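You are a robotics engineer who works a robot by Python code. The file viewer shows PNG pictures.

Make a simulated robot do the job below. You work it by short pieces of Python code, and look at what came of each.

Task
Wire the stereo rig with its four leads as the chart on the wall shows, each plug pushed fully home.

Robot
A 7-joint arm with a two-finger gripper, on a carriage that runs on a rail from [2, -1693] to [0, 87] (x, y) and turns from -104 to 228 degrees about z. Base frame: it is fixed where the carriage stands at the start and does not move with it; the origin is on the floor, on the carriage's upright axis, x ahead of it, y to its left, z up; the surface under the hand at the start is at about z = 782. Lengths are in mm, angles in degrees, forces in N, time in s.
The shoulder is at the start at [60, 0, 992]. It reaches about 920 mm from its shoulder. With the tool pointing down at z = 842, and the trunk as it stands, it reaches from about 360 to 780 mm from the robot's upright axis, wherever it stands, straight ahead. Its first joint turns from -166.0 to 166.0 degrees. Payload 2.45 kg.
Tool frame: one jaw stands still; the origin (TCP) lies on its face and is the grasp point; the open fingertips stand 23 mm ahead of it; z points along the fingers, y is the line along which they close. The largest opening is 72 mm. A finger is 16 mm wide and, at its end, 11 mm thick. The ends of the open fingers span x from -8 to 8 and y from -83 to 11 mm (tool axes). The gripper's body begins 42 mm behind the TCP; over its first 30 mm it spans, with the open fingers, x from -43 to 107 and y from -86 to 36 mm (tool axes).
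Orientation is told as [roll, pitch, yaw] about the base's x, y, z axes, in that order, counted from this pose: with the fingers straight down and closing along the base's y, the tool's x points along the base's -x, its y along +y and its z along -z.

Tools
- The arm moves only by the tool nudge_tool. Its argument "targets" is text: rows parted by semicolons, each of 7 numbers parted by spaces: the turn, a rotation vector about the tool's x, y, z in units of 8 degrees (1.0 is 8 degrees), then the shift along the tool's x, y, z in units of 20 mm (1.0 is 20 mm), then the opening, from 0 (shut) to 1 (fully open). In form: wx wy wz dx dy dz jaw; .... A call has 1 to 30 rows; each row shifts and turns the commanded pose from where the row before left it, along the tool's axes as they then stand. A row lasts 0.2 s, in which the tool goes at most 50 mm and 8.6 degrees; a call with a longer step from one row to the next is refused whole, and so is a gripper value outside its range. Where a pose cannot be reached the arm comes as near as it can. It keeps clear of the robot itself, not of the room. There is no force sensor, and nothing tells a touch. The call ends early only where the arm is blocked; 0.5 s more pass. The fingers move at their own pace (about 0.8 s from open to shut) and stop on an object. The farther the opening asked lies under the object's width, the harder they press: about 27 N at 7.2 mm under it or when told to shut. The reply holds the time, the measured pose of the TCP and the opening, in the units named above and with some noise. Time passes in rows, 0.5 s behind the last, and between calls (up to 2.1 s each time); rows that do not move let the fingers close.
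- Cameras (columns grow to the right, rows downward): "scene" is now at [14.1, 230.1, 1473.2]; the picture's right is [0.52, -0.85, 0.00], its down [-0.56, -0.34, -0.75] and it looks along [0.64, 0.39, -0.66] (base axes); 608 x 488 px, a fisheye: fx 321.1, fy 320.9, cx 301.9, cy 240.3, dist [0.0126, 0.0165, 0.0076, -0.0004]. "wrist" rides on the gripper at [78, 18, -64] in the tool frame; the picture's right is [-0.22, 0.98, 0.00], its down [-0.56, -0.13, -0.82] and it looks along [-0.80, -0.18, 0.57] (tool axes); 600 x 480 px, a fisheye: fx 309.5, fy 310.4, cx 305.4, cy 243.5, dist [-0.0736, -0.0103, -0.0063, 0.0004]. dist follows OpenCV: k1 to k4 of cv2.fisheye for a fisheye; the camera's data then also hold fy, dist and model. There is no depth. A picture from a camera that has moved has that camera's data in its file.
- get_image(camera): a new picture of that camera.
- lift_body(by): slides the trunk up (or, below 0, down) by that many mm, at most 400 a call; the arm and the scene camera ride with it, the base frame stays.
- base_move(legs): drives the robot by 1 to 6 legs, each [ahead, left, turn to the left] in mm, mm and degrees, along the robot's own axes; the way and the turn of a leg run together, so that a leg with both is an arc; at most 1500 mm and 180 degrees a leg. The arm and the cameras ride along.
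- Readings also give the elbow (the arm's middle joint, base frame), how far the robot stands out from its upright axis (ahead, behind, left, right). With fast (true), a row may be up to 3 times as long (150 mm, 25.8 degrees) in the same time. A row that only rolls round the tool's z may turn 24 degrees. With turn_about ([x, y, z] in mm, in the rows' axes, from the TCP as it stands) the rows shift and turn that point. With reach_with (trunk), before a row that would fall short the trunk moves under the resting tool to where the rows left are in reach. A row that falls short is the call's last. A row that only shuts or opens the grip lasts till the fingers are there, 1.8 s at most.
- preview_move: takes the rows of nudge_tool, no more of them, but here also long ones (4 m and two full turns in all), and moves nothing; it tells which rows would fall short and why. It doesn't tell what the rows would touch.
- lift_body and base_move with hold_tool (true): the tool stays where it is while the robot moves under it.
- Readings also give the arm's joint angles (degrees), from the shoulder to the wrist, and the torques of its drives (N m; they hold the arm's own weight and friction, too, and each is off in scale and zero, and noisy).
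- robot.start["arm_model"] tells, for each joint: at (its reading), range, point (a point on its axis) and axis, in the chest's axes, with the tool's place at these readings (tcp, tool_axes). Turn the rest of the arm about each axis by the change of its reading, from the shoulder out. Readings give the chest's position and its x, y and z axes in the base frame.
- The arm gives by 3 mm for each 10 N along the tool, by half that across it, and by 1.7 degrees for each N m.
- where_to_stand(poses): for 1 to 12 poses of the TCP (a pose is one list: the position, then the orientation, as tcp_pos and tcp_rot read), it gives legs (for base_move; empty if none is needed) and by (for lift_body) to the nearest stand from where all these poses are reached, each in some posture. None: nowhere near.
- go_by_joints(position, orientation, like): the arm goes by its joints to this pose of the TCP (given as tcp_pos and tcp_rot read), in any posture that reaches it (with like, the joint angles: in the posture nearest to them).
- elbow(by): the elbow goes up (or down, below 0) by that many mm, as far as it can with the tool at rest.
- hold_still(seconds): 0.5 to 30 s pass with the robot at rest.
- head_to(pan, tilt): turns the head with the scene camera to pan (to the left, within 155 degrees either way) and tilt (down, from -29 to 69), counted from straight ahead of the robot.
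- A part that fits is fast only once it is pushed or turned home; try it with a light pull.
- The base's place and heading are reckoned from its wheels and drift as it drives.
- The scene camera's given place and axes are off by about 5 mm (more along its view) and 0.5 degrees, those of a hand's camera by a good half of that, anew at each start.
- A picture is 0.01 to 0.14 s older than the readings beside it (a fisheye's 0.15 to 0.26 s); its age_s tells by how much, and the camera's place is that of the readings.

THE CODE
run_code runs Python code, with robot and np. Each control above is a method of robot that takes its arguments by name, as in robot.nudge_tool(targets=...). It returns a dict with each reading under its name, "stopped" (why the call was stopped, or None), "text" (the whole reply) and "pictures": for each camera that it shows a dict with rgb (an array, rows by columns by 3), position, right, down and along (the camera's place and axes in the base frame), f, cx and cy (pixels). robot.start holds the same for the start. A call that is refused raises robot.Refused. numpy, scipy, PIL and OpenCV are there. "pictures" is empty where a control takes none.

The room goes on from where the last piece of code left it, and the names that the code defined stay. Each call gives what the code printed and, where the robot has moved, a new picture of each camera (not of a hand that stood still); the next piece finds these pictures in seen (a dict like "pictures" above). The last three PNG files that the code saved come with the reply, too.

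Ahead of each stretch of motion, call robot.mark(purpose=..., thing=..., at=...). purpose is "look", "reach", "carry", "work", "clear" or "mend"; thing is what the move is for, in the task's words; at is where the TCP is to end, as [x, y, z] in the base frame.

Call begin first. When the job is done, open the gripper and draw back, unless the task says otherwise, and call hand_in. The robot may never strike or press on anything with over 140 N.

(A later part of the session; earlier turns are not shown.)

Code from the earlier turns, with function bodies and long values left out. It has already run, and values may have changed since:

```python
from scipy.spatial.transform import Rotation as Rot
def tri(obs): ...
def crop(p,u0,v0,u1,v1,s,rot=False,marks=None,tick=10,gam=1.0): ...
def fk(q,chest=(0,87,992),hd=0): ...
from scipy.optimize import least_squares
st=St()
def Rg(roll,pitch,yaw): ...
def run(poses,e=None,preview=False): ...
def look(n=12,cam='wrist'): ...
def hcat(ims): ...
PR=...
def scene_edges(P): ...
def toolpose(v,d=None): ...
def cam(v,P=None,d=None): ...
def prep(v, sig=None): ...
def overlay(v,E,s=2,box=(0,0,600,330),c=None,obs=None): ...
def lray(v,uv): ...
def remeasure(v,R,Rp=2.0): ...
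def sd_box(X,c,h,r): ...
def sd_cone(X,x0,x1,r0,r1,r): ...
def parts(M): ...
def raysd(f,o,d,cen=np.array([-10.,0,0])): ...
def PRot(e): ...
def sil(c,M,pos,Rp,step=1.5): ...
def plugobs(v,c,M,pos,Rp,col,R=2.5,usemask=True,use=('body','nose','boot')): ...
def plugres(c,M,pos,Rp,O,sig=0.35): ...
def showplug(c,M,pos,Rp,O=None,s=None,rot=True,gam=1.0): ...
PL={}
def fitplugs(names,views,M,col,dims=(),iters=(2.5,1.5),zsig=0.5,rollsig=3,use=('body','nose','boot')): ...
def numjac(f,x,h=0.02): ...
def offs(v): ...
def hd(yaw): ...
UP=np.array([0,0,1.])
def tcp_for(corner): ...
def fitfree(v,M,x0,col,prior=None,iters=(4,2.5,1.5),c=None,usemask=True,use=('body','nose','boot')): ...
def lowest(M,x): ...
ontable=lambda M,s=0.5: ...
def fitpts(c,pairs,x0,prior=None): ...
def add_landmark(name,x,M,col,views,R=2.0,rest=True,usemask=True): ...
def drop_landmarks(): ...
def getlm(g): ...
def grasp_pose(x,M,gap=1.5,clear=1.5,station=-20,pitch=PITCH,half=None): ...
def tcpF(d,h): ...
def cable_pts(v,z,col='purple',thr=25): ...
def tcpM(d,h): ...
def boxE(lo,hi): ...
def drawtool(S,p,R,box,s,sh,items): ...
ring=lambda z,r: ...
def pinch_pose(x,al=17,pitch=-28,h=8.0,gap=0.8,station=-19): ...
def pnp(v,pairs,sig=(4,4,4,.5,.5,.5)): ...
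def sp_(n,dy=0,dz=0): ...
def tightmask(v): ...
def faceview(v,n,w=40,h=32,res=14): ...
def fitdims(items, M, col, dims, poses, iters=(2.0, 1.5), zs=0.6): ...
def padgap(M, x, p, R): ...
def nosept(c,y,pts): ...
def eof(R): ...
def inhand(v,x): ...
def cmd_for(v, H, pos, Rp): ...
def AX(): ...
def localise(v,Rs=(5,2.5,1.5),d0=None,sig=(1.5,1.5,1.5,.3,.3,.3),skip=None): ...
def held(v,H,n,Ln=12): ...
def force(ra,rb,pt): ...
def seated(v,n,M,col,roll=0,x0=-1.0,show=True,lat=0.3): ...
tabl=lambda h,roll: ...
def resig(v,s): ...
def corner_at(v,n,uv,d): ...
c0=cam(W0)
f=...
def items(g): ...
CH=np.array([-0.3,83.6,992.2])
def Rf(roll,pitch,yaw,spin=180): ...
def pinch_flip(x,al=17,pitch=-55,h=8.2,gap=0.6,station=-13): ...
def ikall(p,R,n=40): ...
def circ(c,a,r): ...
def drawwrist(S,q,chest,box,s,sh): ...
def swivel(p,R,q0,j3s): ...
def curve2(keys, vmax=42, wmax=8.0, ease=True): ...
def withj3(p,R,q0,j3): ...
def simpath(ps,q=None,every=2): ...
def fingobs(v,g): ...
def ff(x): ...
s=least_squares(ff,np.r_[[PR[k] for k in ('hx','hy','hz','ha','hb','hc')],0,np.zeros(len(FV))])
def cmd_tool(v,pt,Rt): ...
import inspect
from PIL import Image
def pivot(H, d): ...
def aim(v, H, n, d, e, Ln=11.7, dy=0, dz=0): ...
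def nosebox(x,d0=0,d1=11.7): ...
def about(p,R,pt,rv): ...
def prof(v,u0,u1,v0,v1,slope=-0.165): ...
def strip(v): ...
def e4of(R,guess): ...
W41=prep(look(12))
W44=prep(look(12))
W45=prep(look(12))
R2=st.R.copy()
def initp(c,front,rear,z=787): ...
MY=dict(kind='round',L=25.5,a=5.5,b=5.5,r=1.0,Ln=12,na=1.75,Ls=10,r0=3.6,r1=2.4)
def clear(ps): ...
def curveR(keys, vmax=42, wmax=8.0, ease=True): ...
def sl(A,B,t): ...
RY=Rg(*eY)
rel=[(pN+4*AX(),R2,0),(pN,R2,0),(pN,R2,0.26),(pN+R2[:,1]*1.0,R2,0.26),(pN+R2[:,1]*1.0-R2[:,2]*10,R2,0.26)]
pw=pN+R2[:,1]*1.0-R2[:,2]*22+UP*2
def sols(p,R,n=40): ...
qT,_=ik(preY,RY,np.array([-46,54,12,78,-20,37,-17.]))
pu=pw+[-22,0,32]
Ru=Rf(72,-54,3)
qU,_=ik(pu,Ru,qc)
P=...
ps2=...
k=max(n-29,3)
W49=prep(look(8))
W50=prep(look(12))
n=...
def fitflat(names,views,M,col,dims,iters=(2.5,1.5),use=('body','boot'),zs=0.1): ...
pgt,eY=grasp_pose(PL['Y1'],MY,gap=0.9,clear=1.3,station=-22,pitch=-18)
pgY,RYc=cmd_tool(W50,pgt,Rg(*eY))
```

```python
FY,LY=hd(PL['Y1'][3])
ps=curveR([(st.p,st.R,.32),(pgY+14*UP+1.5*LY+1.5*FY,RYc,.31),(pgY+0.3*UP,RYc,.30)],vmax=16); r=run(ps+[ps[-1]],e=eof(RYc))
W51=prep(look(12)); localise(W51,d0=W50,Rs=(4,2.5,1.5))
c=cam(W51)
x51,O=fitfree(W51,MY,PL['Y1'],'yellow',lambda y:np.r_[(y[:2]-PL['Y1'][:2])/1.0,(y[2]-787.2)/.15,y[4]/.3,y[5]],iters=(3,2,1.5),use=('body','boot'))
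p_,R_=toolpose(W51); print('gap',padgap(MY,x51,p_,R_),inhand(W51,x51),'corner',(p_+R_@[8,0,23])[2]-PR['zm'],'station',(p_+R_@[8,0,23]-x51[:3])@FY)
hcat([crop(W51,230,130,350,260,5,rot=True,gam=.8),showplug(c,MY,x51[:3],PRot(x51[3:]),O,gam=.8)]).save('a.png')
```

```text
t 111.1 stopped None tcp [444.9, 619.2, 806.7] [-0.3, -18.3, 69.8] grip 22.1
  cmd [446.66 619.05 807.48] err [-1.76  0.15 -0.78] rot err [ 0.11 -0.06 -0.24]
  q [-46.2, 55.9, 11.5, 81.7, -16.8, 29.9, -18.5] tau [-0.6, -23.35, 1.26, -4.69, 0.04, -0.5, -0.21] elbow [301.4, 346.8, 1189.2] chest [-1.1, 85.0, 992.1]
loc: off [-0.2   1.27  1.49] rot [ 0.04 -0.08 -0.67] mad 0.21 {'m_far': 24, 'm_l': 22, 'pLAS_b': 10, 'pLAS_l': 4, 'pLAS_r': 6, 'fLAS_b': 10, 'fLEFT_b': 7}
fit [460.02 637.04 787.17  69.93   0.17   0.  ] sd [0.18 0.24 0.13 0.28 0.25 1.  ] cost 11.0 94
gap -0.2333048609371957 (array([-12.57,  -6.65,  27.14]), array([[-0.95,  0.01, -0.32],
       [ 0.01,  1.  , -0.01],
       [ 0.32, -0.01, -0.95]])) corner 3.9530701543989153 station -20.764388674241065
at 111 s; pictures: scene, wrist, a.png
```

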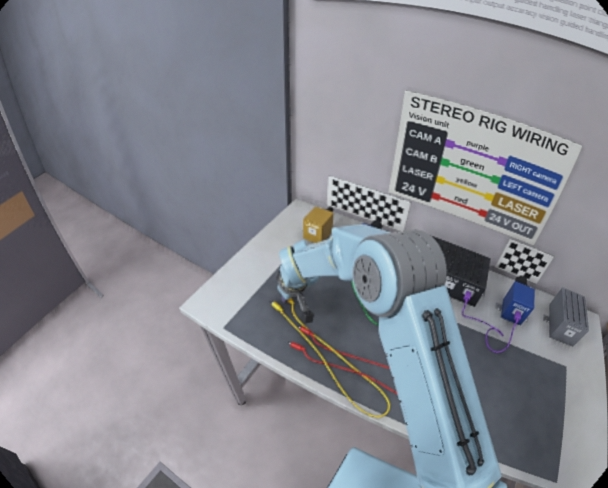

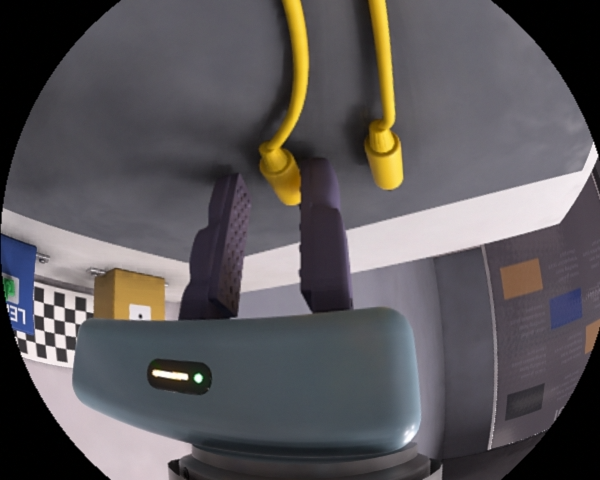

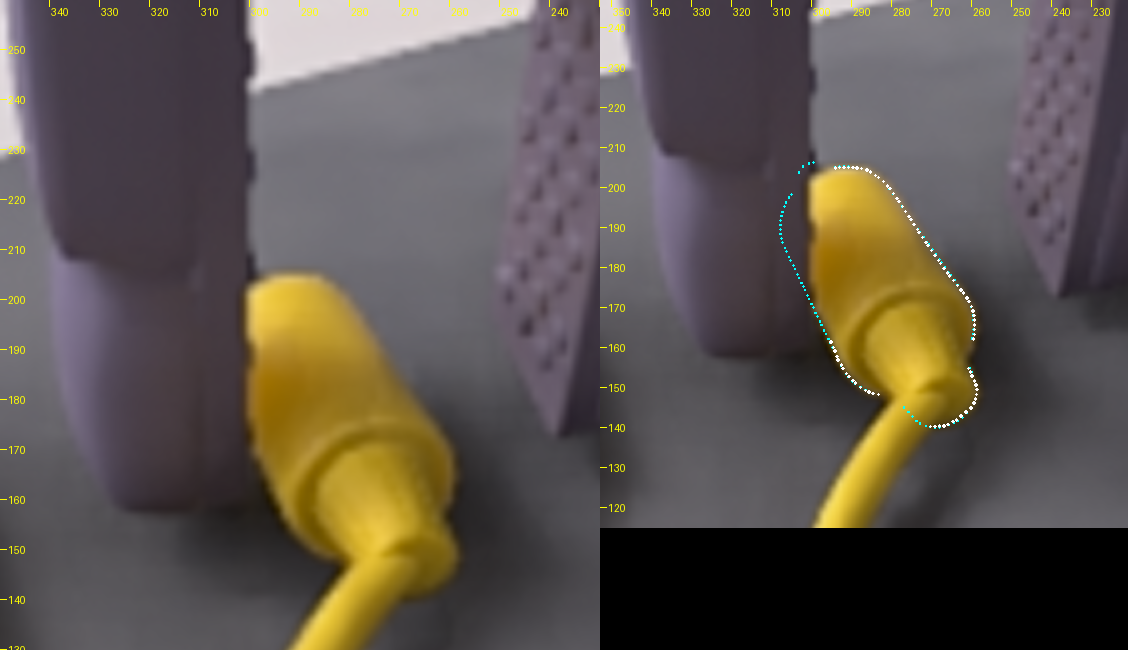

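```python
def carry_d(v,d0):
    p,R=toolpose(d0); return np.r_[v['cmd_p']+(p-d0['cmd_p'])-v['p0'],Rot.from_matrix(R@d0['cmd_R'].T@v['cmd_R']@v['R0'].T).as_rotvec(degrees=True)]
def locplugs(v,items,d0,sig=(1.2,1.2,1.2,.2,.2,.2),iters=(4,2.5,1.5)):
    dp=carry_d(v,d0); v['d']=dp.copy()
    for R in iters:
        O=[plugobs(v,cam(v),M,PL[n][:3],PRot(PL[n][3:]),col,R=R,use=('body','boot')) for n,M,col in items]
        f=lambda d: np.concatenate([(d-dp)/np.array(sig)]+[plugres(cam(v,d=d),M,PL[n][:3],PRot(PL[n][3:]),o) for (n,M,col),o in zip(items,O)])
        s=least_squares(f,v['d'],jac=lambda y:numjac(f,y),max_nfev=25); v['d']=s.x
    print('locplugs off',offs(v),'rot',Rot.from_matrix(toolpose(v)[1]@v['cmd_R'].T).as_rotvec(degrees=True),'sd',np.sqrt(np.diag(np.linalg.inv(s.jac.T@s.jac))),'cost',round(2*s.cost,1),len(s.fun))
    return hcat([showplug(cam(v),M,PL[n][:3],PRot(PL[n][3:]),o,gam=.8) for (n,M,col),o in zip(items,O)])
locplugs(W51,[('Y1',MY,'yellow'),('Y2',MY,'yellow')],W50).save('a.png')
p_,R_=toolpose(W51); x51=PL['Y1']; print('gap',padgap(MY,x51,p_,R_),inhand(W51,x51)[0],'corner',(p_+R_@[8,0,23])[2]-PR['zm'],'station',(p_+R_@[8,0,23]-x51[:3])@FY)
```

```text
locplugs off [-1.25 -1.55  2.26] rot [ 0.01  0.3  -0.2 ] sd [0.08 0.13 0.08 0.15 0.13 0.12] cost 27.0 206
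gap -0.7392285478083442 [-13.35  -7.23  28.11] corner 4.715071458335387 station -21.859270526679175
at 111 s; pictures: a.png
```

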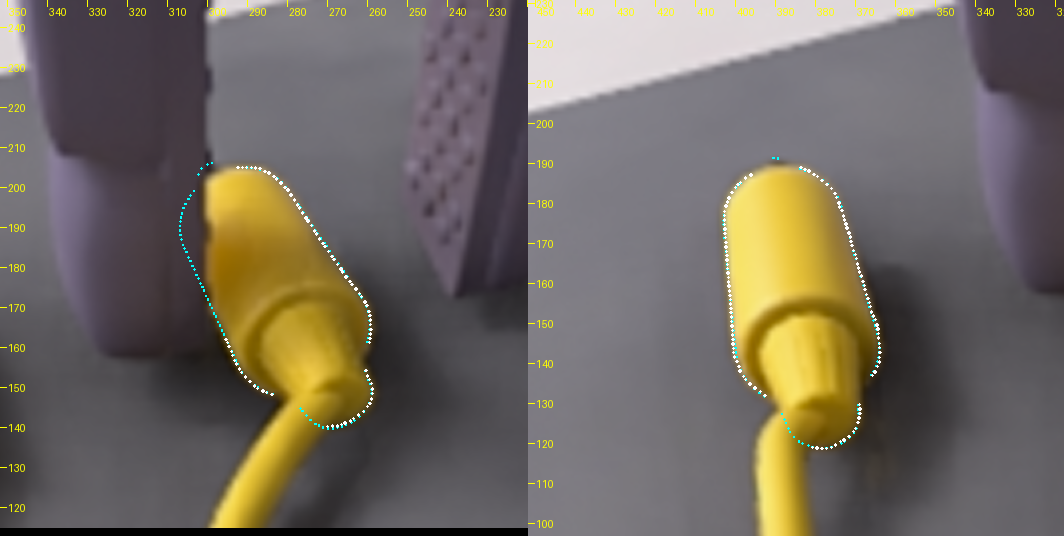

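```python
W52=prep(look(12)); tightmask(W52)
print(np.abs(W52['rgb']-W51['rgb']).mean(), W51.get('age_s'),W52.get('age_s'), W50['position'],W51['position'],W52['position'])
for v in (W50,W51):
    qq=np.array(v['rd']['joint angles']); print(fk(qq,v['rd']['chest position'])[0],v['cmd_p'],v['rd']['tcp_pos'])
locplugs(W52,[('Y1',MY,'yellow'),('Y2',MY,'yellow')],W50)
overlay(W50,scene_edges(PR),(0,0,600,480),2,True).save('a.png')
overlay(W52,scene_edges(PR),(0,0,600,480),2,False).save('b.png')
```

```text
1.4536447723765433 0.186 0.186 [396.  548.8 884.6] [397.5 537.8 841.7] [397.5 537.8 841.7]
[445.67 630.76 849.47] [449.09 629.35 848.32] [446.3, 629.6, 848.2]
[443.71 620.   807.62] [446.66 619.05 807.48] [444.9, 619.2, 806.7]
locplugs off [-1.25 -1.58  2.26] rot [ 0.02  0.3  -0.21] sd [0.08 0.12 0.08 0.15 0.13 0.12] cost 27.1 206
Traceback (most recent call last):
  File "code106", line 6, in <module>
    overlay(W50,scene_edges(PR),(0,0,600,480),2,True).save('a.png')
    ~~~~~~~^^^^^^^^^^^^^^^^^^^^^^^^^^^^^^^^^^^^^^^^^^
  File "code13", line 5, in overlay
    c=cam(v) if c is None else c; im=crop(c,*box,s,rot=True,tick=20 if s<5 else 10); d=ImageDraw.Draw(im); W,H=im.size
                                     ~~~~^^^^^^^^^^^^^^^^^^^^^^^^^^^^^^^^^^^^^^^^^^
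TypeError: Value after * must be an iterable, not int
at 111 s; pictures: none, as the robot has not moved
```

```python
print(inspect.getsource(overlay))
W52['d']=carry_d(W52,W50)
for uv0,uv1 in (((258.5,64.5),(268.5,146.5)),((349.5,38.5),(381,124.5))):
    print(tri([cam(W50),cam(W52)],[uv0,uv1]))
c0,c1=cam(W50),cam(W52)
c51=cam(W51)
OO={(n,i):plugobs(v,cc,MY,PL[n][:3],PRot(PL[n][3:]),'yellow',R=2,use=('body','boot')) for n in ('Y1','Y2') for i,(v,cc) in enumerate(((W50,c0),(W51,c51)))}
def f(x):
    m=dict(MY); 
    for k in ('L','a','b','Ls','r0','r1'): m[k]=MY[k]*x[10]
    cc=cam(W52,d=W52['d']+x[11:17]); res=[x[11:17]/np.array([.4,.4,.4,.15,.15,.15])]
    for j,n in enumerate(('Y1','Y2')):
        p=np.r_[x[5*j:5*j+5],0]; res+= [[p[4]/1.0],plugres(c0,m,p[:3],PRot(p[3:]),OO[n,0]),plugres(cc,m,p[:3],PRot(p[3:]),OO[n,1])]
    return np.concatenate(res)
s=least_squares(f,np.r_[PL['Y1'][:5],PL['Y2'][:5],1,np.zeros(6)],jac=lambda y:numjac(f,y),max_nfev=30); print(s.x.round(3),2*s.cost,s.x[10]*13)
```

```text
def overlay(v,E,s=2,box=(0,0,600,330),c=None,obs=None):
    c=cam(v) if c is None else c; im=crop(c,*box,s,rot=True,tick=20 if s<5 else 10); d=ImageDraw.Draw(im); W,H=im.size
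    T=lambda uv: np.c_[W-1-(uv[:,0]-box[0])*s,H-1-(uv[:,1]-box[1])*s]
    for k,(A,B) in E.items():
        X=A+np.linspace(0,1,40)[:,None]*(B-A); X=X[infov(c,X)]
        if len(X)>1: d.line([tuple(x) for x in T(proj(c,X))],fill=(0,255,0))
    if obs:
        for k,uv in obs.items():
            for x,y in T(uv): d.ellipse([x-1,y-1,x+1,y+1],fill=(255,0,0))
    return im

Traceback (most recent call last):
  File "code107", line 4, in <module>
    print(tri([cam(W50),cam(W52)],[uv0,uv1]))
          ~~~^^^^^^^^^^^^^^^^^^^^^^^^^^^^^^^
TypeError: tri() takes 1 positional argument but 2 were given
at 111 s; pictures: none, as the robot has not moved
```

```python
c0,c1=cam(W50),cam(W52)
c51=cam(W51)
OO={(n,i):plugobs(v,cc,MY,PL[n][:3],PRot(PL[n][3:]),'yellow',R=2,use=('body','boot')) for n in ('Y1','Y2') for i,(v,cc) in enumerate(((W50,c0),(W51,c51)))}
def f(x):
    m=dict(MY); 
    for k in ('L','a','b','Ls','r0','r1'): m[k]=MY[k]*x[10]
    cc=cam(W52,d=W52['d']+x[11:17]); res=[x[11:17]/np.array([.4,.4,.4,.15,.15,.15])]
    for j,n in enumerate(('Y1','Y2')):
        p=np.r_[x[5*j:5*j+5],0]; res+= [[p[4]/1.0],plugres(c0,m,p[:3],PRot(p[3:]),OO[n,0]),plugres(cc,m,p[:3],PRot(p[3:]),OO[n,1])]
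    return np.concatenate(res)
s=least_squares(f,np.r_[PL['Y1'][:5],PL['Y2'][:5],1,np.zeros(6)],jac=lambda y:numjac(f,y),max_nfev=30); print(s.x.round(3),2*s.cost,s.x[10]*13)
overlay(W50,scene_edges(PR),obs=W50['obs']).save('a.png')
overlay(W52,scene_edges(PR)).save('b.png')
```

```text
[463.26 640.12 781.43  69.89   0.49 420.78 653.4  781.51  76.62   0.22   1.06   0.06  -0.59   0.94   0.06   0.01  -0.07] 41.57408564462135 13.770472490738966
at 111 s; pictures: a.png, b.png
```

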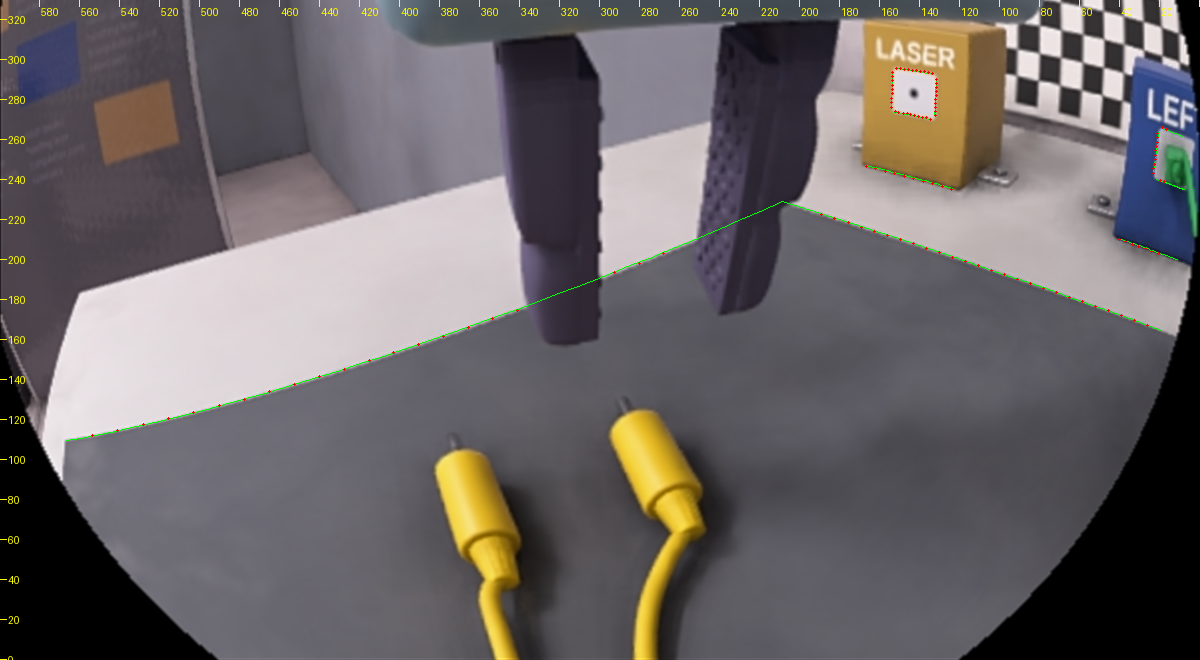

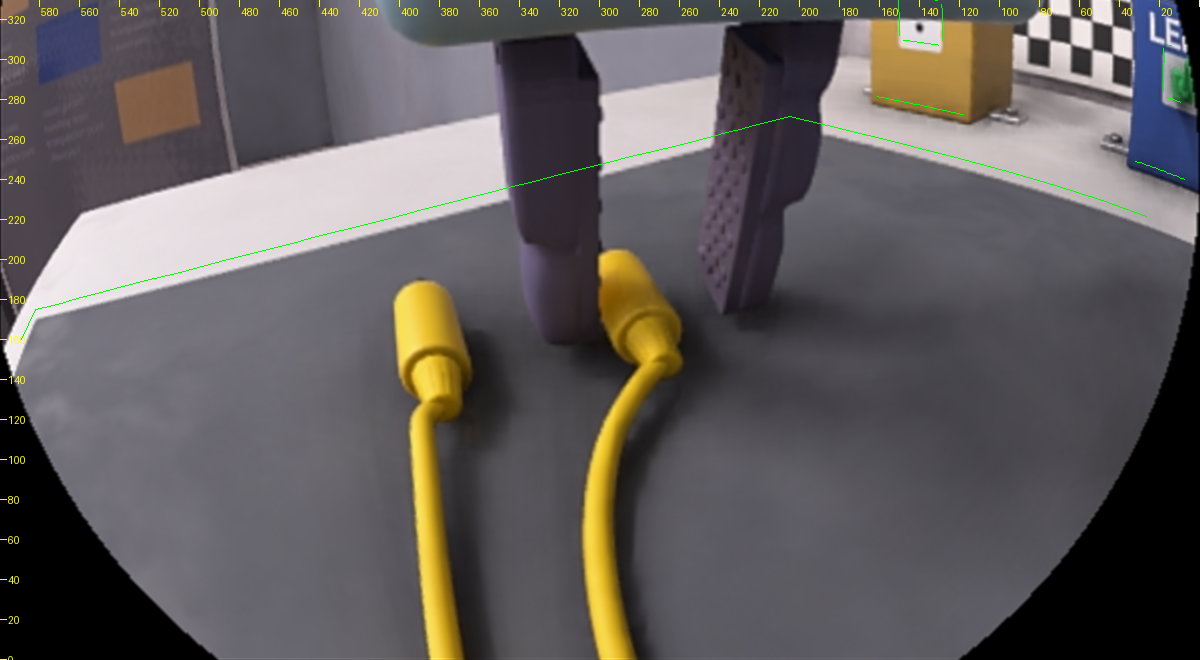

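```python
def settle():
    r=robot.hold_still(seconds=0.5); st.last=r; print('t',r['time_s'],'err',np.array(r['tcp_pos'])-st.p,'grip',r['grip_width'],'tau',r['joint torques']); return r
settle()
W52=prep(look(12)); tightmask(W52)
locplugs(W52,[('Y1',MY,'yellow'),('Y2',MY,'yellow')],W50).save('a.png')
p_,R_=toolpose(W52); x51=PL['Y1']; print('gap',padgap(MY,x51,p_,R_),inhand(W52,x51)[0],'corner',(p_+R_@[8,0,23])[2]-PR['zm'],'station',(p_+R_@[8,0,23]-x51[:3])@FY)
```

```text
t 111.6 err [-1.66 -0.05 -0.58] grip 22.1 tau [-1.0, -22.72, 1.34, -4.71, -0.01, -0.43, -0.21]
locplugs off [-0.95 -2.18 -0.63] rot [ 0.01  0.32 -0.28] sd [0.07 0.12 0.08 0.15 0.13 0.12] cost 19.1 200
gap -0.22215741189152283 [-14.71  -6.7   25.51] corner 1.8310646080317383 station -22.3435152262804
at 112 s; pictures: scene, wrist, a.png
```

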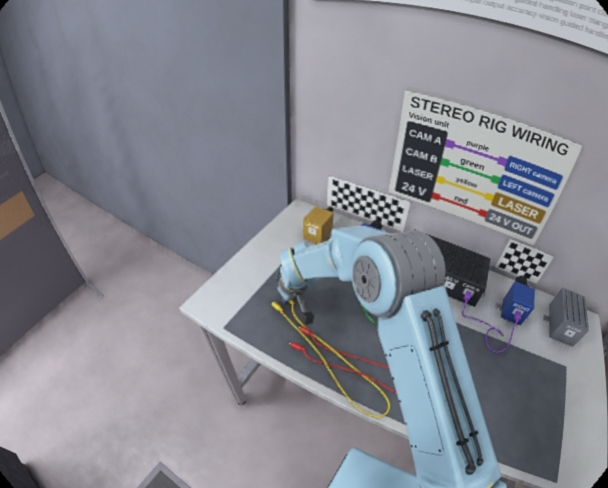

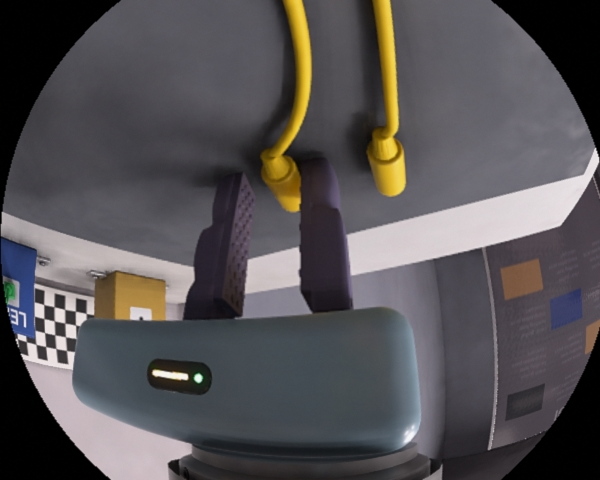

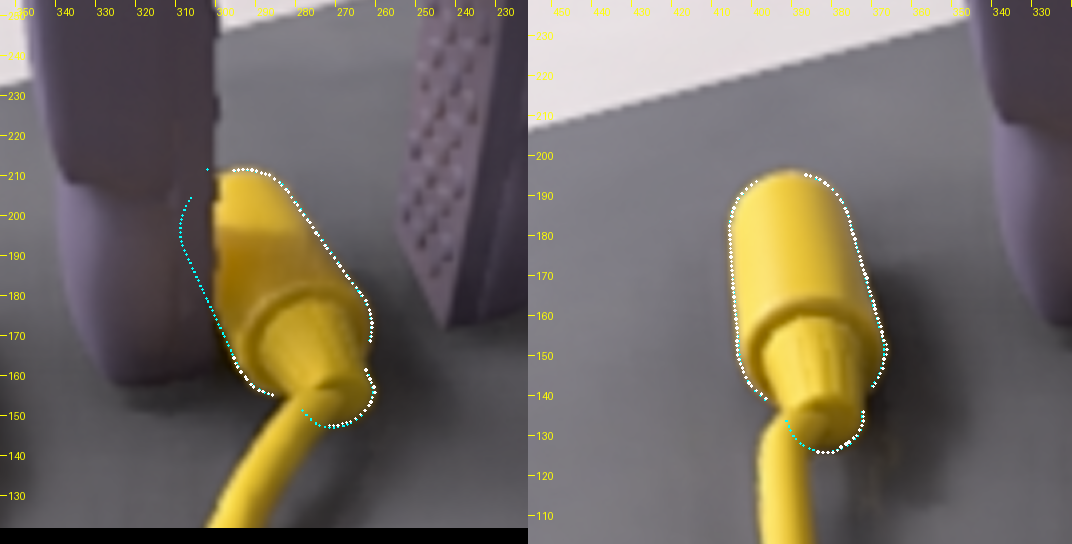

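```python
r=run([(st.p-0.5*UP,st.R,0.0)]); settle()
W53=prep(look(12)); tightmask(W53)
locplugs(W53,[('Y2',MY,'yellow')],W52,sig=(.6,.6,.8,.15,.15,.15))
c=cam(W53)
x53,O=fitfree(W53,MY,PL['Y1'],'yellow',lambda y:np.r_[(y[:2]-PL['Y1'][:2])/0.6,(y[2]-787.2)/.3,y[4]/1.0,y[5]],iters=(3,2,1.5),use=('body','boot'))
HY=inhand(W53,x53); print(HY,x53-PL['Y1'],padgap(MY,x53,*toolpose(W53)))
hcat([crop(W53,230,130,350,260,5,rot=True,gam=.8),showplug(c,MY,x53[:3],PRot(x53[3:]),O,gam=.8)]).save('a.png')
S=look(10,'scene')
```

```text
t 112.6 stopped None tcp [444.9, 618.9, 806.4] [-0.3, -18.3, 69.8] grip 11.7
  cmd [446.66 619.05 806.98] err [-1.76 -0.15 -0.58] rot err [ 0.11 -0.06 -0.24]
  q [-46.2, 55.9, 11.5, 81.7, -16.8, 29.8, -18.5] tau [-0.61, -22.01, 1.62, -4.16, -0.02, -0.33, -0.22] elbow [301.4, 346.8, 1189.2] chest [-1.2, 84.9, 992.1]
t 113.1 err [-1.76 -0.15 -0.58] grip 11.7 tau [-1.15, -21.84, 1.54, -4.52, -0.03, -0.31, -0.24]
locplugs off [-0.96 -2.08 -0.79] rot [ 0.05  0.32 -0.28] sd [0.09 0.28 0.21 0.14 0.15 0.11] cost 7.3 122
fit [458.59 635.58 787.12  69.62   0.47   0.  ] sd [0.29 0.41 0.21 0.44 0.43 1.  ] cost 5.6 47
(array([-14.91,  -5.64,  24.94]), array([[-0.95, -0.  , -0.32],
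       [-0.  ,  1.  ,  0.  ],
       [ 0.32,  0.  , -0.95]])) [-1.    0.49 -0.04 -0.27  0.47  0.  ] 0.8823975594591484
at 113 s; pictures: scene, wrist, a.png
```

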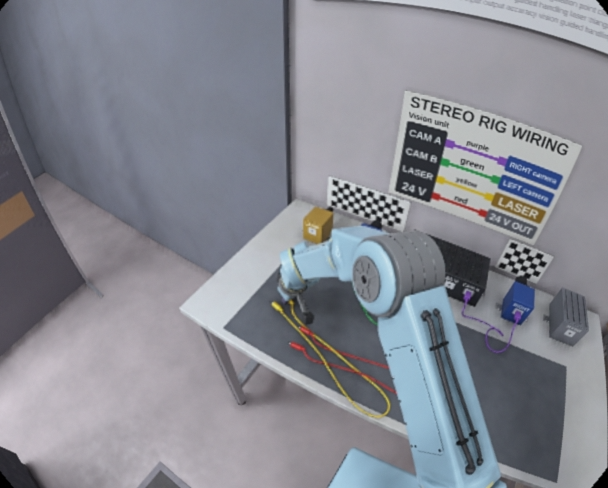

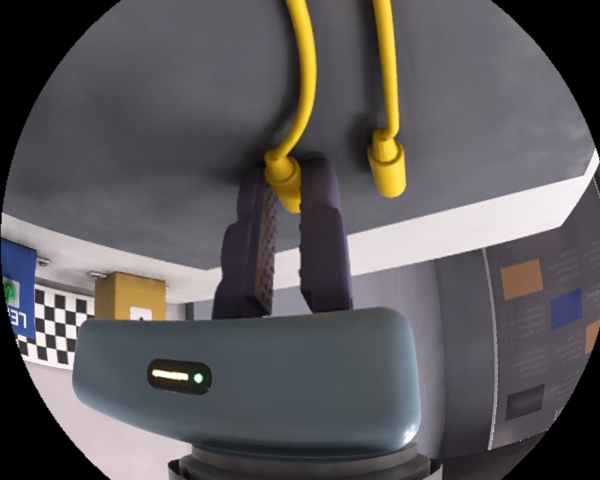

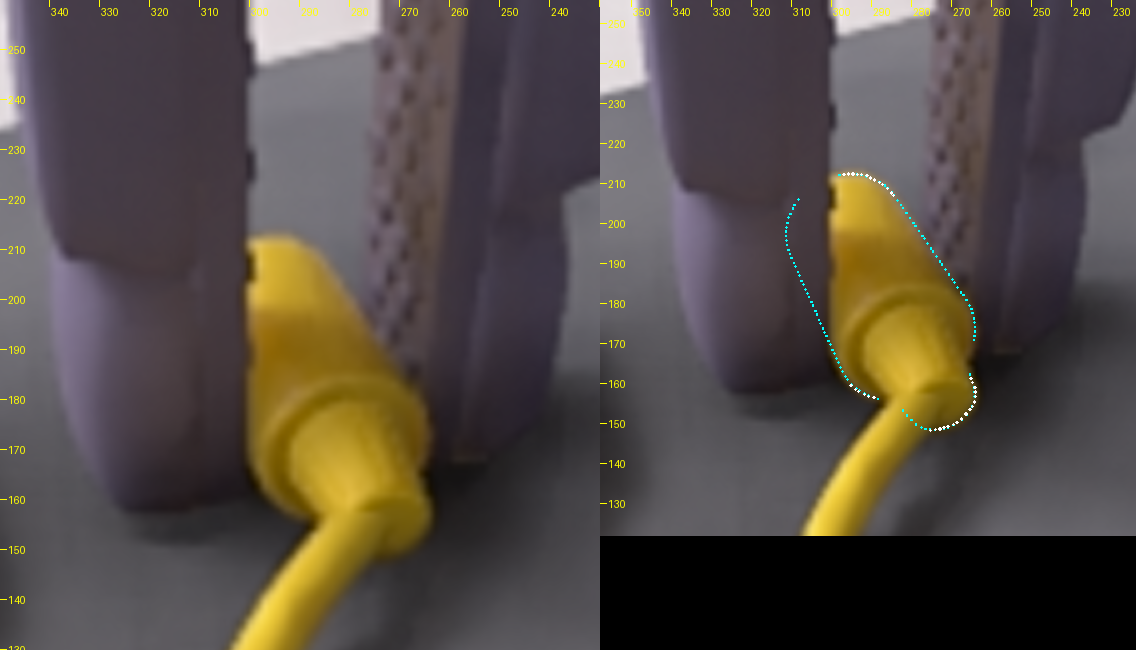

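```python
hcat([faceview(W44,'L',36,36,12),faceview(W45,'L',36,36,12),faceview(W50,'LAS',36,36,12)]).save('a.png')
eP=[PR['psi'],0,0]
Rt=PRot(eP)@HY[1].T; pt=sp_('L')-12*AX()-Rt@HY[0]; print(pt,eof(Rt))
p1=pt-14*AX()+np.array([1.2,1.8,0.8])+2*UP
R1=Rot.from_rotvec([0.1,-0.3,0.1],degrees=True).as_matrix()@Rt
keys=[(st.p,st.R,0),(st.p+np.array([3,-10,30]),sl(st.R,R1,.06),0),(np.array([520,470,872.]),sl(st.R,R1,.5),0),(p1+[-35,18,10],sl(st.R,R1,.93),0),(p1,R1,0)]
ps=curveR(keys,vmax=36); print(len(ps)); clear(ps); simpath(ps,every=3); print(run(ps,preview=True))
```

```text
[660.53 302.34 845.65] [  0.05 -18.58   0.13]
13
min z [801. 823. 834. 841. 846. 848. 847. 846. 843. 840. 835. 828. 824.]
max x below 875 [519. 491. 505. 519. 534. 549. 563. 576. 590. 605. 624. 650. 663.]
0 [448. 615. 825.] [-46.  54.  11.  82. -17.  31. -17.] 0.0 elbow [ 297.  342. 1201.] a6z -0.4
3 [485. 534. 866.] [-45.  45.   3.  92. -11.  28.  -5.] 0.0 elbow [ 282.  307. 1251.] a6z -0.45
6 [534. 443. 872.] [-41.  42.  -4.  98.  -7.  25.   3.] 0.0 elbow [ 290.  277. 1267.] a6z -0.49
9 [584. 354. 864.] [-35.  43. -10.  99.  -3.  24.   9.] 0.0 elbow [ 310.  254. 1265.] a6z -0.52
12 [648. 304. 848.] [-31.  49. -13.  90.  -2.  29.  11.] 0.0 elbow [ 348.  244. 1232.] a6z -0.53
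every row is in reach
at 113 s; pictures: scene, wrist, a.png
```

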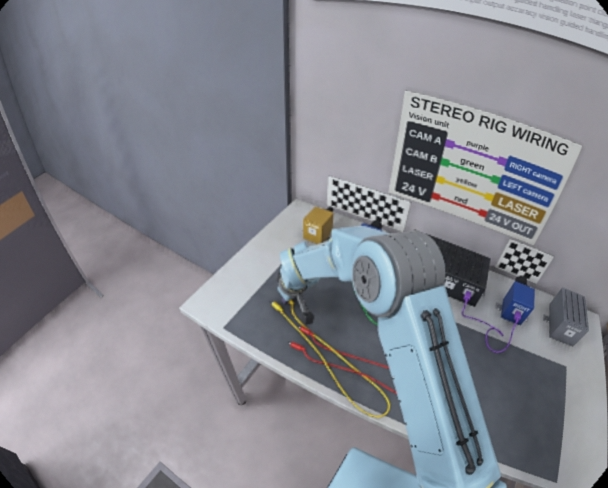

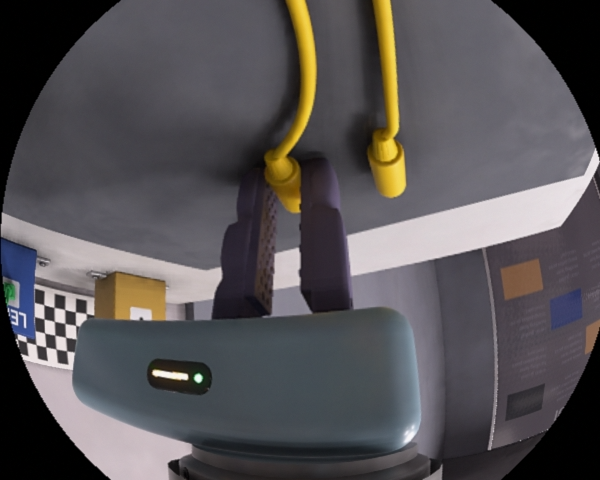

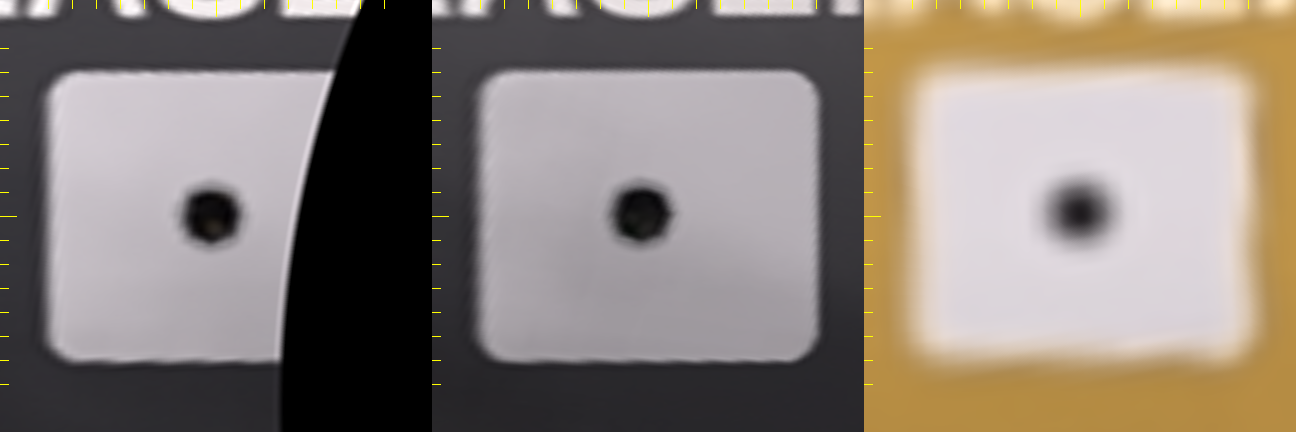

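```python
robot.mark(purpose='carry',thing='yellow plug to LASER socket of the vision unit',at=[float(a) for a in pt])
r=run(ps,e=eof(R1)); rfree=settle()
W54=prep(look(12)); localise(W54,Rs=(8,5,2.5,1.5))
overlay(W54,scene_edges(PR),obs=W54['obs']).save('a.png')
hcat([crop(W53,240,130,340,250,6,rot=True,gam=.8),crop(W54,240,130,340,250,6,rot=True,gam=.8)]).save('b.png')
```

```text
t 116.3 stopped None tcp [647.1, 305.2, 847.7] [0.2, -19.0, 0.1] grip 11.7
  cmd [647.73 304.11 848.45] err [-0.63  1.09 -0.75] rot err [ 0.04 -0.12 -0.07]
  q [-30.5, 48.6, -12.5, 90.1, -2.1, 28.4, 11.9] tau [-1.24, -21.23, -1.36, -4.91, -0.12, -0.39, -0.18] elbow [346.9, 244.0, 1233.2] chest [-1.0, 85.1, 992.1]
t 116.8 err [-0.83  1.19 -0.45] grip 11.7 tau [-0.88, -21.47, -1.32, -4.82, -0.12, -0.4, -0.21]
loc: off [-0.85 -0.51 -1.26] rot [ 0.07  0.26 -0.09] mad 0.14 {'m_far': 24, 'pLEFT_b': 2, 'pLEFT_r': 8, 'pB_t': 10, 'pB_b': 3, 'pB_l': 6, 'pB_r': 10, 'pL_t': 3, 'p24_t': 6, 'p24_b': 9, 'p24_r': 10, 'pA_t': 10, 'pA_b': 5, 'pA_l': 10, 'pA_r': 3, 'pRIGHT_t': 4, 'pRIGHT_b': 4, 'pRIGHT_l': 10, 'pRIGHT_r': 3, 'fLEFT_b': 6, 'fRIGHT_b': 10, 'fC_b': 10}
at 117 s; pictures: scene, wrist, a.png, b.png
```

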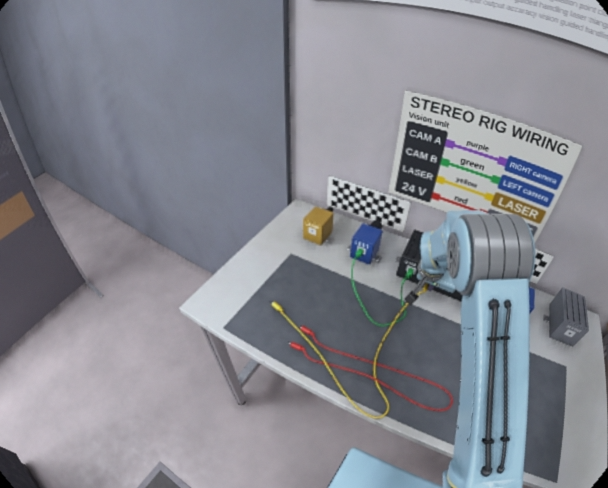

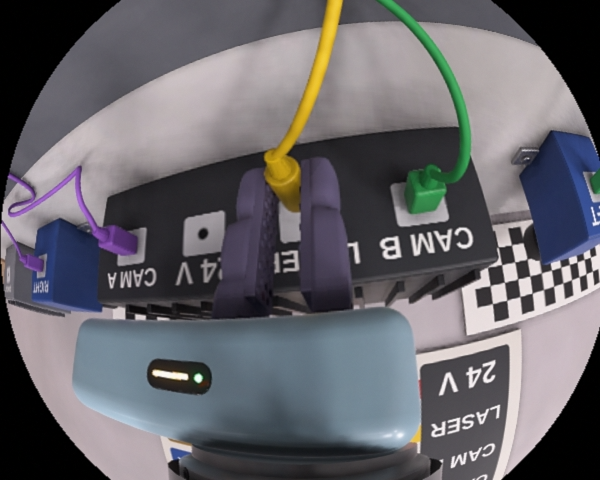

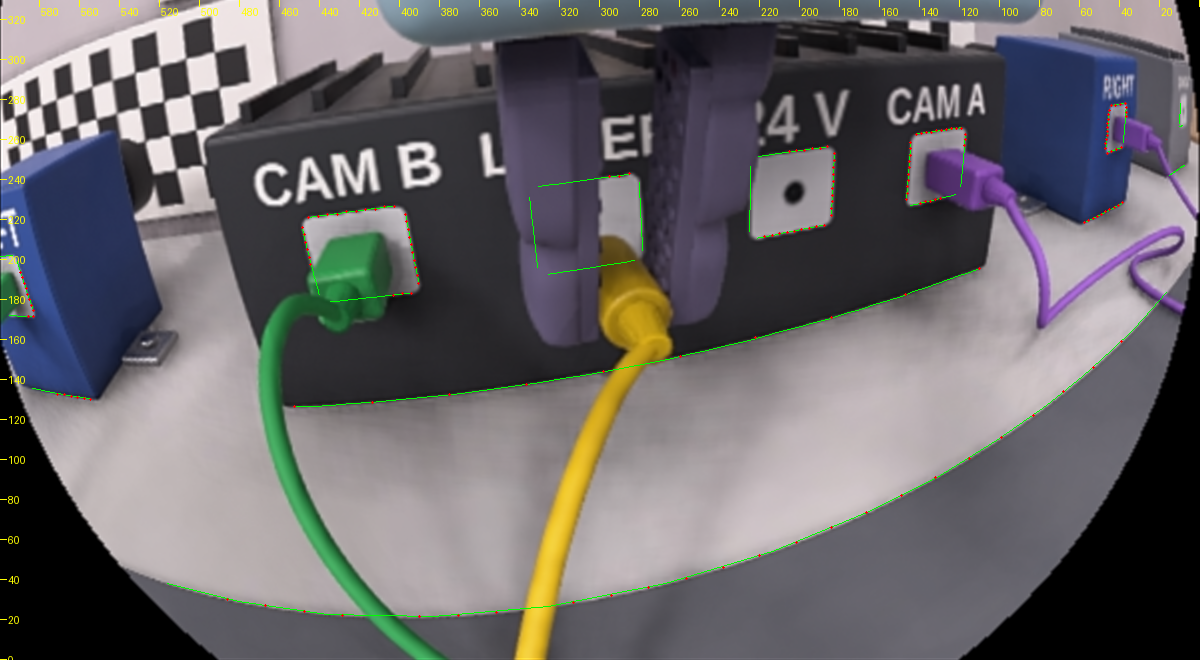

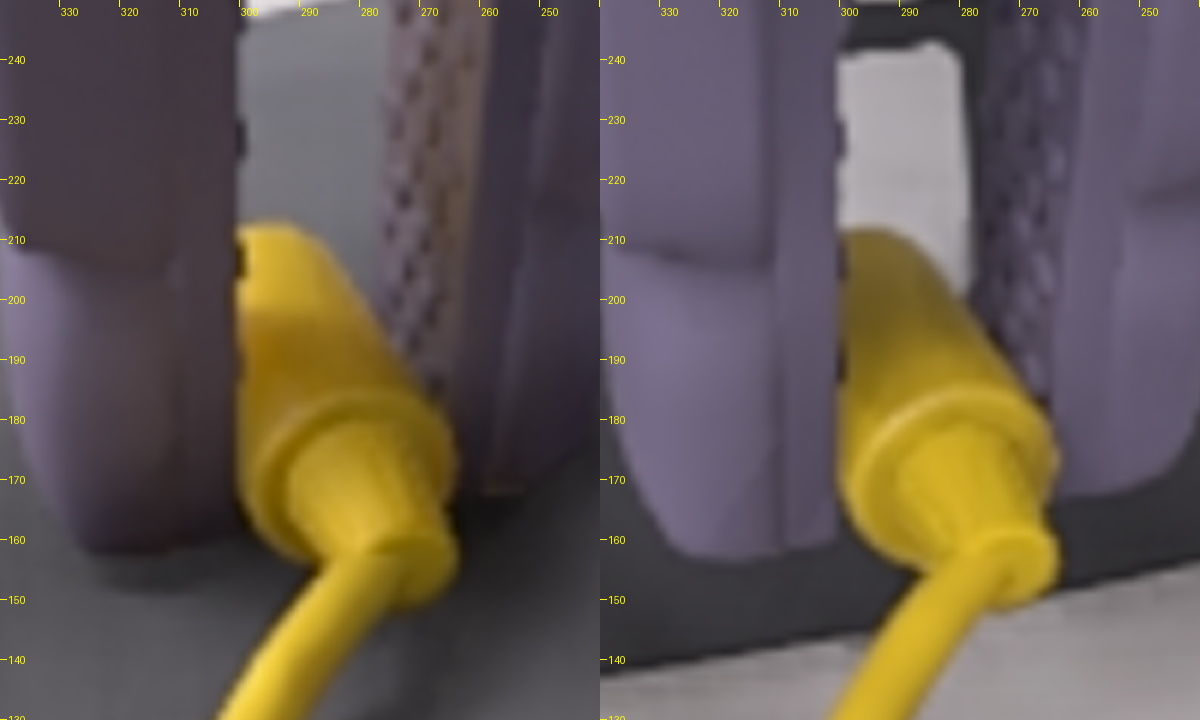

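```python
def fitheld(v,H,M,col,sig=(.25,.3,.35,.5,1.2),show=True):
    p_,R_=toolpose(v); Rp=R_@H[1]; xp=np.r_[p_+R_@H[0],Rot.from_matrix(Rp).as_euler('ZYX',degrees=True)]
    m=np.zeros_like(v['mask']); m[150:,298:]=1; vv=dict(v); vv['mask']=m
    def pri(y):
        Ry=PRot(y[3:]); dc=Rp.T@((y[:3]-15*Ry[:,0])-(xp[:3]-15*Rp[:,0])); w=Rot.from_matrix(Rp.T@Ry).as_rotvec(degrees=True)
        return np.r_[dc/np.array(sig[:3]),w[2]/sig[3],w[1]/sig[4],w[0]]
    x,O=fitfree(vv,M,xp,col,pri,iters=(3,2,1.5),c=cam(v),use=('body','boot')); Hn=inhand(v,x)
    print('  in hand',Hn[0],'tip in hand',Hn[0]+Hn[1][:,0]*M['Ln'],'axis',Hn[1][:,0].round(3))
    return x,Hn,showplug(cam(v),M,x[:3],PRot(x[3:]),O,gam=.8)
H52=inhand(W52,PL['Y1']); print(H52[0],H52[1][:,0])
x53,H53,i1=fitheld(W53,HY,MY,'yellow',sig=(.15,.5,.2,.5,.5))
x54,H54,i2=fitheld(W54,H53,MY,'yellow')
hcat([i1,i2]).save('a.png')
def tip(x,M,n): d=x[:3]+PRot(x[3:])[:,0]*M['Ln']-sp_(n); print('tip - hole',d,'yaw,pitch',x[3:5]); return d
tip(x54,MY,'L'); held(W54,H53,'L',12)
```

```text
[-14.71  -6.7   25.51] [-0.95  0.    0.31]
fit [458.47 635.63 787.12  69.79   0.39   0.  ] sd [0.14 0.13 0.14 0.26 0.27 1.  ] cost 5.8 81
  in hand [-14.91  -5.5   24.94] tip in hand [-26.29  -5.48  28.75] axis [-0.95  0.    0.32]
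fit [668.96 298.28 828.25   0.52  -0.29   0.16] sd [0.22 0.14 0.17 0.27 0.33 1.  ] cost 5.4 83
  in hand [-14.86  -5.44  24.98] tip in hand [-26.26  -5.36  28.75] axis [-0.95  0.01  0.32]
tip - hole [-13.66   1.61   1.55] yaw,pitch [ 0.52 -0.29]
pred [668.99 298.22 828.3    0.27  -0.12   0.17] tip-sock [-13.63   1.5    1.57]
at 117 s; pictures: a.png
```

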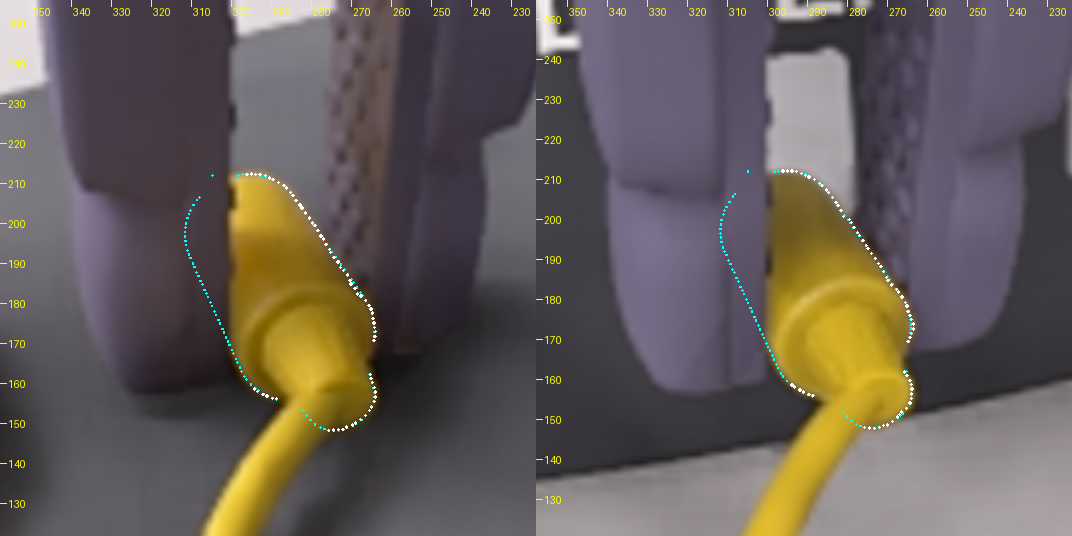

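```python
def aimR(v,H,M,n,d,dy=0,dz=0,roll=None):
    p_,R_=toolpose(v); a=R_@H[1][:,0]; w=np.cross(a,AX()); Rt=Rot.from_rotvec(w).as_matrix()@R_
    if roll is not None: Rt=Rot.from_rotvec(AX()*roll,degrees=True).as_matrix()@Rt
    pt=sp_(n,dy,dz)+d*AX()-Rt@(H[0]+H[1][:,0]*M['Ln']); return cmd_tool(v,pt,Rt)
p2,R2=aimR(W54,H54,MY,'L',-2.5); print(p2-st.p)
r=run([(p2-5*AX(),R2,0),(p2,R2,0)],e=eof(R2)); rfree=settle()
W55=prep(look(12)); localise(W55,d0=W54,Rs=(4,2.5,1.5))
x55,H55,im=fitheld(W55,H54,MY,'yellow'); tip(x55,MY,'L')
hcat([overlay(W55,scene_edges(PR),5,(230,140,370,270),obs=W55['obs']),im]).save('a.png')
```

```text
[11.31 -1.34 -1.33]
t 117.6 stopped None tcp [657.1, 303.3, 845.3] [0.0, -18.3, -0.3] grip 11.7
  cmd [659.03 302.77 847.12] err [-1.93  0.53 -1.82] rot err [-0.15  0.29 -0.1 ]
  q [-29.9, 49.8, -12.6, 87.3, -2.6, 30.8, 11.2] tau [-0.21, -21.05, -1.25, -4.69, -0.13, -0.48, -0.2] elbow [350.1, 245.7, 1226.6] chest [-1.2, 85.0, 992.1]
t 118.1 err [-1.93  0.23 -2.12] grip 11.7 tau [-1.05, -21.73, -1.33, -4.56, -0.15, -0.43, -0.24]
loc: off [-1.75 -0.8  -1.18] rot [-0.19  0.52 -0.15] mad 0.14 {'m_far': 21, 'pB_t': 10, 'pB_b': 2, 'pB_l': 6, 'pB_r': 10, 'pL_t': 3, 'p24_t': 7, 'p24_b': 10, 'p24_r': 10, 'pA_t': 10, 'pA_b': 5, 'pA_l': 10, 'pA_r': 3, 'pRIGHT_t': 4, 'pRIGHT_b': 4, 'pRIGHT_l': 7, 'pRIGHT_r': 3, 'fLEFT_b': 4, 'fRIGHT_b': 8, 'fC_b': 9}
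fit [679.14 296.45 826.83   0.19   0.16  -0.09] sd [0.22 0.14 0.17 0.26 0.32 1.  ] cost 3.8 83
  in hand [-14.88  -5.38  24.96] tip in hand [-26.28  -5.26  28.71] axis [-0.95  0.01  0.31]
tip - hole [-3.48 -0.29  0.05] yaw,pitch [0.19 0.16]
at 118 s; pictures: scene, wrist, a.png
```

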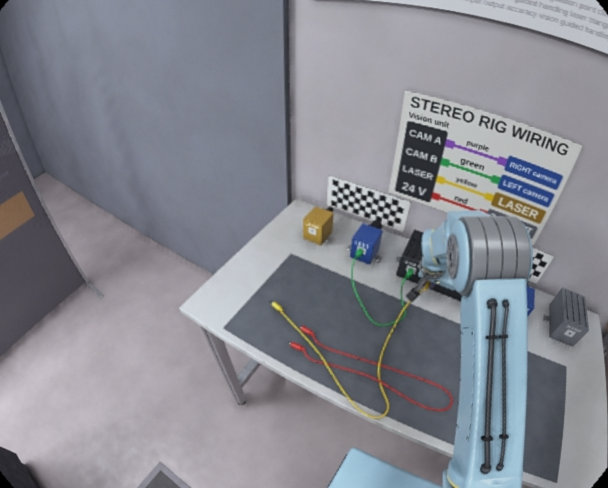

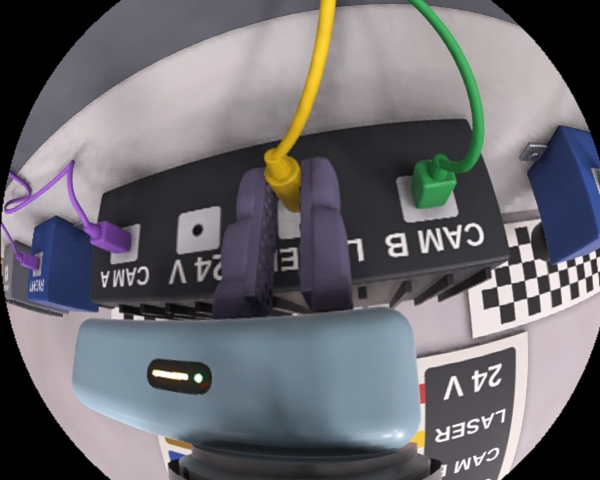

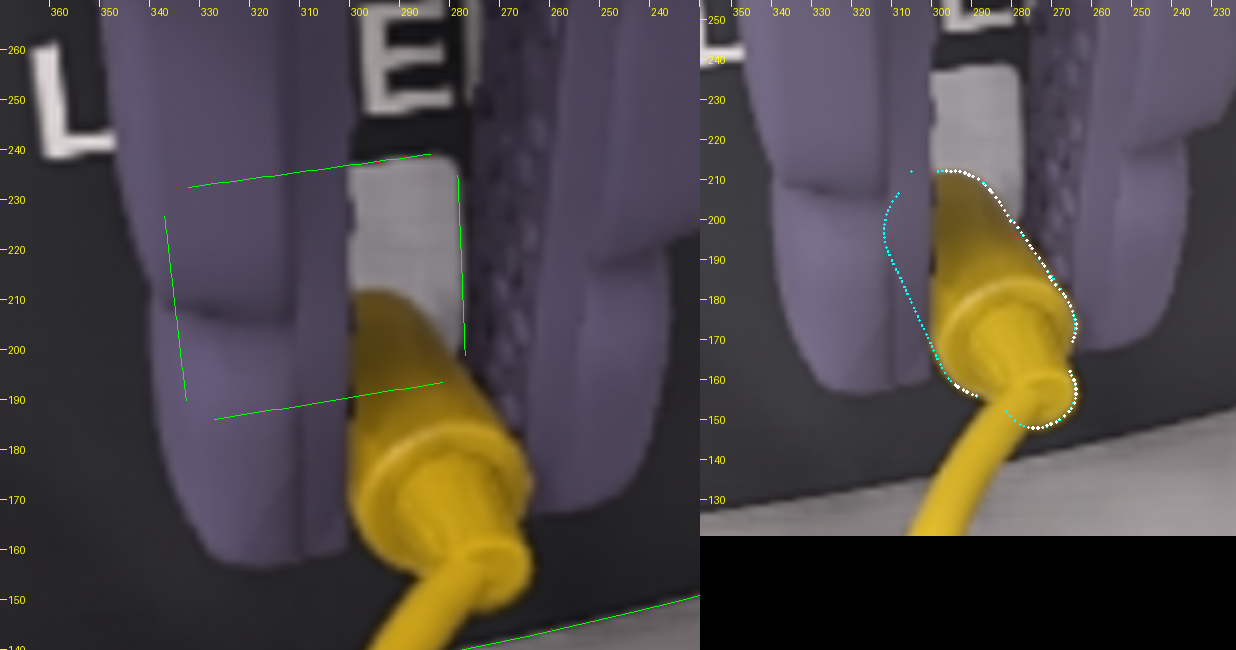

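```python
p3=st.p+8.5*AX()+np.array([0,0.35,-0.15])
robot.mark(purpose='work',thing='yellow plug into LASER socket of the vision unit',at=[float(a) for a in p3+7*AX()])
r=run([(p3-6*AX(),R2,0),(p3-3*AX(),R2,0),(p3,R2,0)]); r=settle()
W56=prep(look(12)); localise(W56,d0=W55,Rs=(6,4,2.5,1.5),sig=(3,1.5,1.5,.4,.4,.4))
x56,H56,im=fitheld(W56,H55,MY,'yellow'); tip(x56,MY,'L'); force(rfree,r,sp_('L'))
hcat([overlay(W56,scene_edges(PR),5,(230,140,370,270),obs=W56['obs']),im]).save('a.png')
```

```text
t 119.0 stopped None tcp [664.4, 304.3, 846.5] [-0.1, -18.1, -0.2] grip 11.7
  cmd [667.53 303.14 846.97] err [-3.13  1.16 -0.47] rot err [-0.24  0.49 -0.03]
  q [-29.4, 50.7, -12.4, 85.3, -3.0, 32.4, 10.5] tau [0.87, -23.05, -1.9, -6.27, -0.34, -1.11, -0.26] elbow [356.7, 245.0, 1220.9] chest [-1.3, 85.0, 992.1]
t 119.5 err [-3.13  1.06 -0.47] grip 11.7 tau [0.84, -23.27, -2.02, -6.13, -0.32, -1.12, -0.32]
loc: off [-2.91 -0.8  -1.23] rot [-0.23  0.92 -0.15] mad 0.12 {'m_far': 15, 'pB_t': 10, 'pB_b': 3, 'pB_l': 6, 'pB_r': 10, 'pL_t': 3, 'p24_t': 9, 'p24_b': 10, 'p24_l': 6, 'p24_r': 10, 'pA_t': 10, 'pA_b': 5, 'pA_l': 10, 'pA_r': 3, 'pRIGHT_t': 4, 'pRIGHT_b': 3, 'pRIGHT_l': 8, 'pRIGHT_r': 2, 'fLEFT_b': 2, 'fRIGHT_b': 9, 'fC_b': 9}
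fit [686.36 296.87 826.51   0.3    0.52  -0.13] sd [0.22 0.14 0.17 0.27 0.32 1.  ] cost 4.6 82
  in hand [-14.9   -5.3   24.94] tip in hand [-26.3   -5.16  28.69] axis [-0.95  0.01  0.31]
tip - hole [ 3.74  0.15 -0.35] yaw,pitch [0.3  0.52]
force by the arm [ 3.72 -0.42  1.26] sd [0.76 0.47 0.84] res [ 1.66 -0.42  1.09  0.24  0.03  0.05 -1.34]
at 120 s; pictures: scene, wrist, a.png
```

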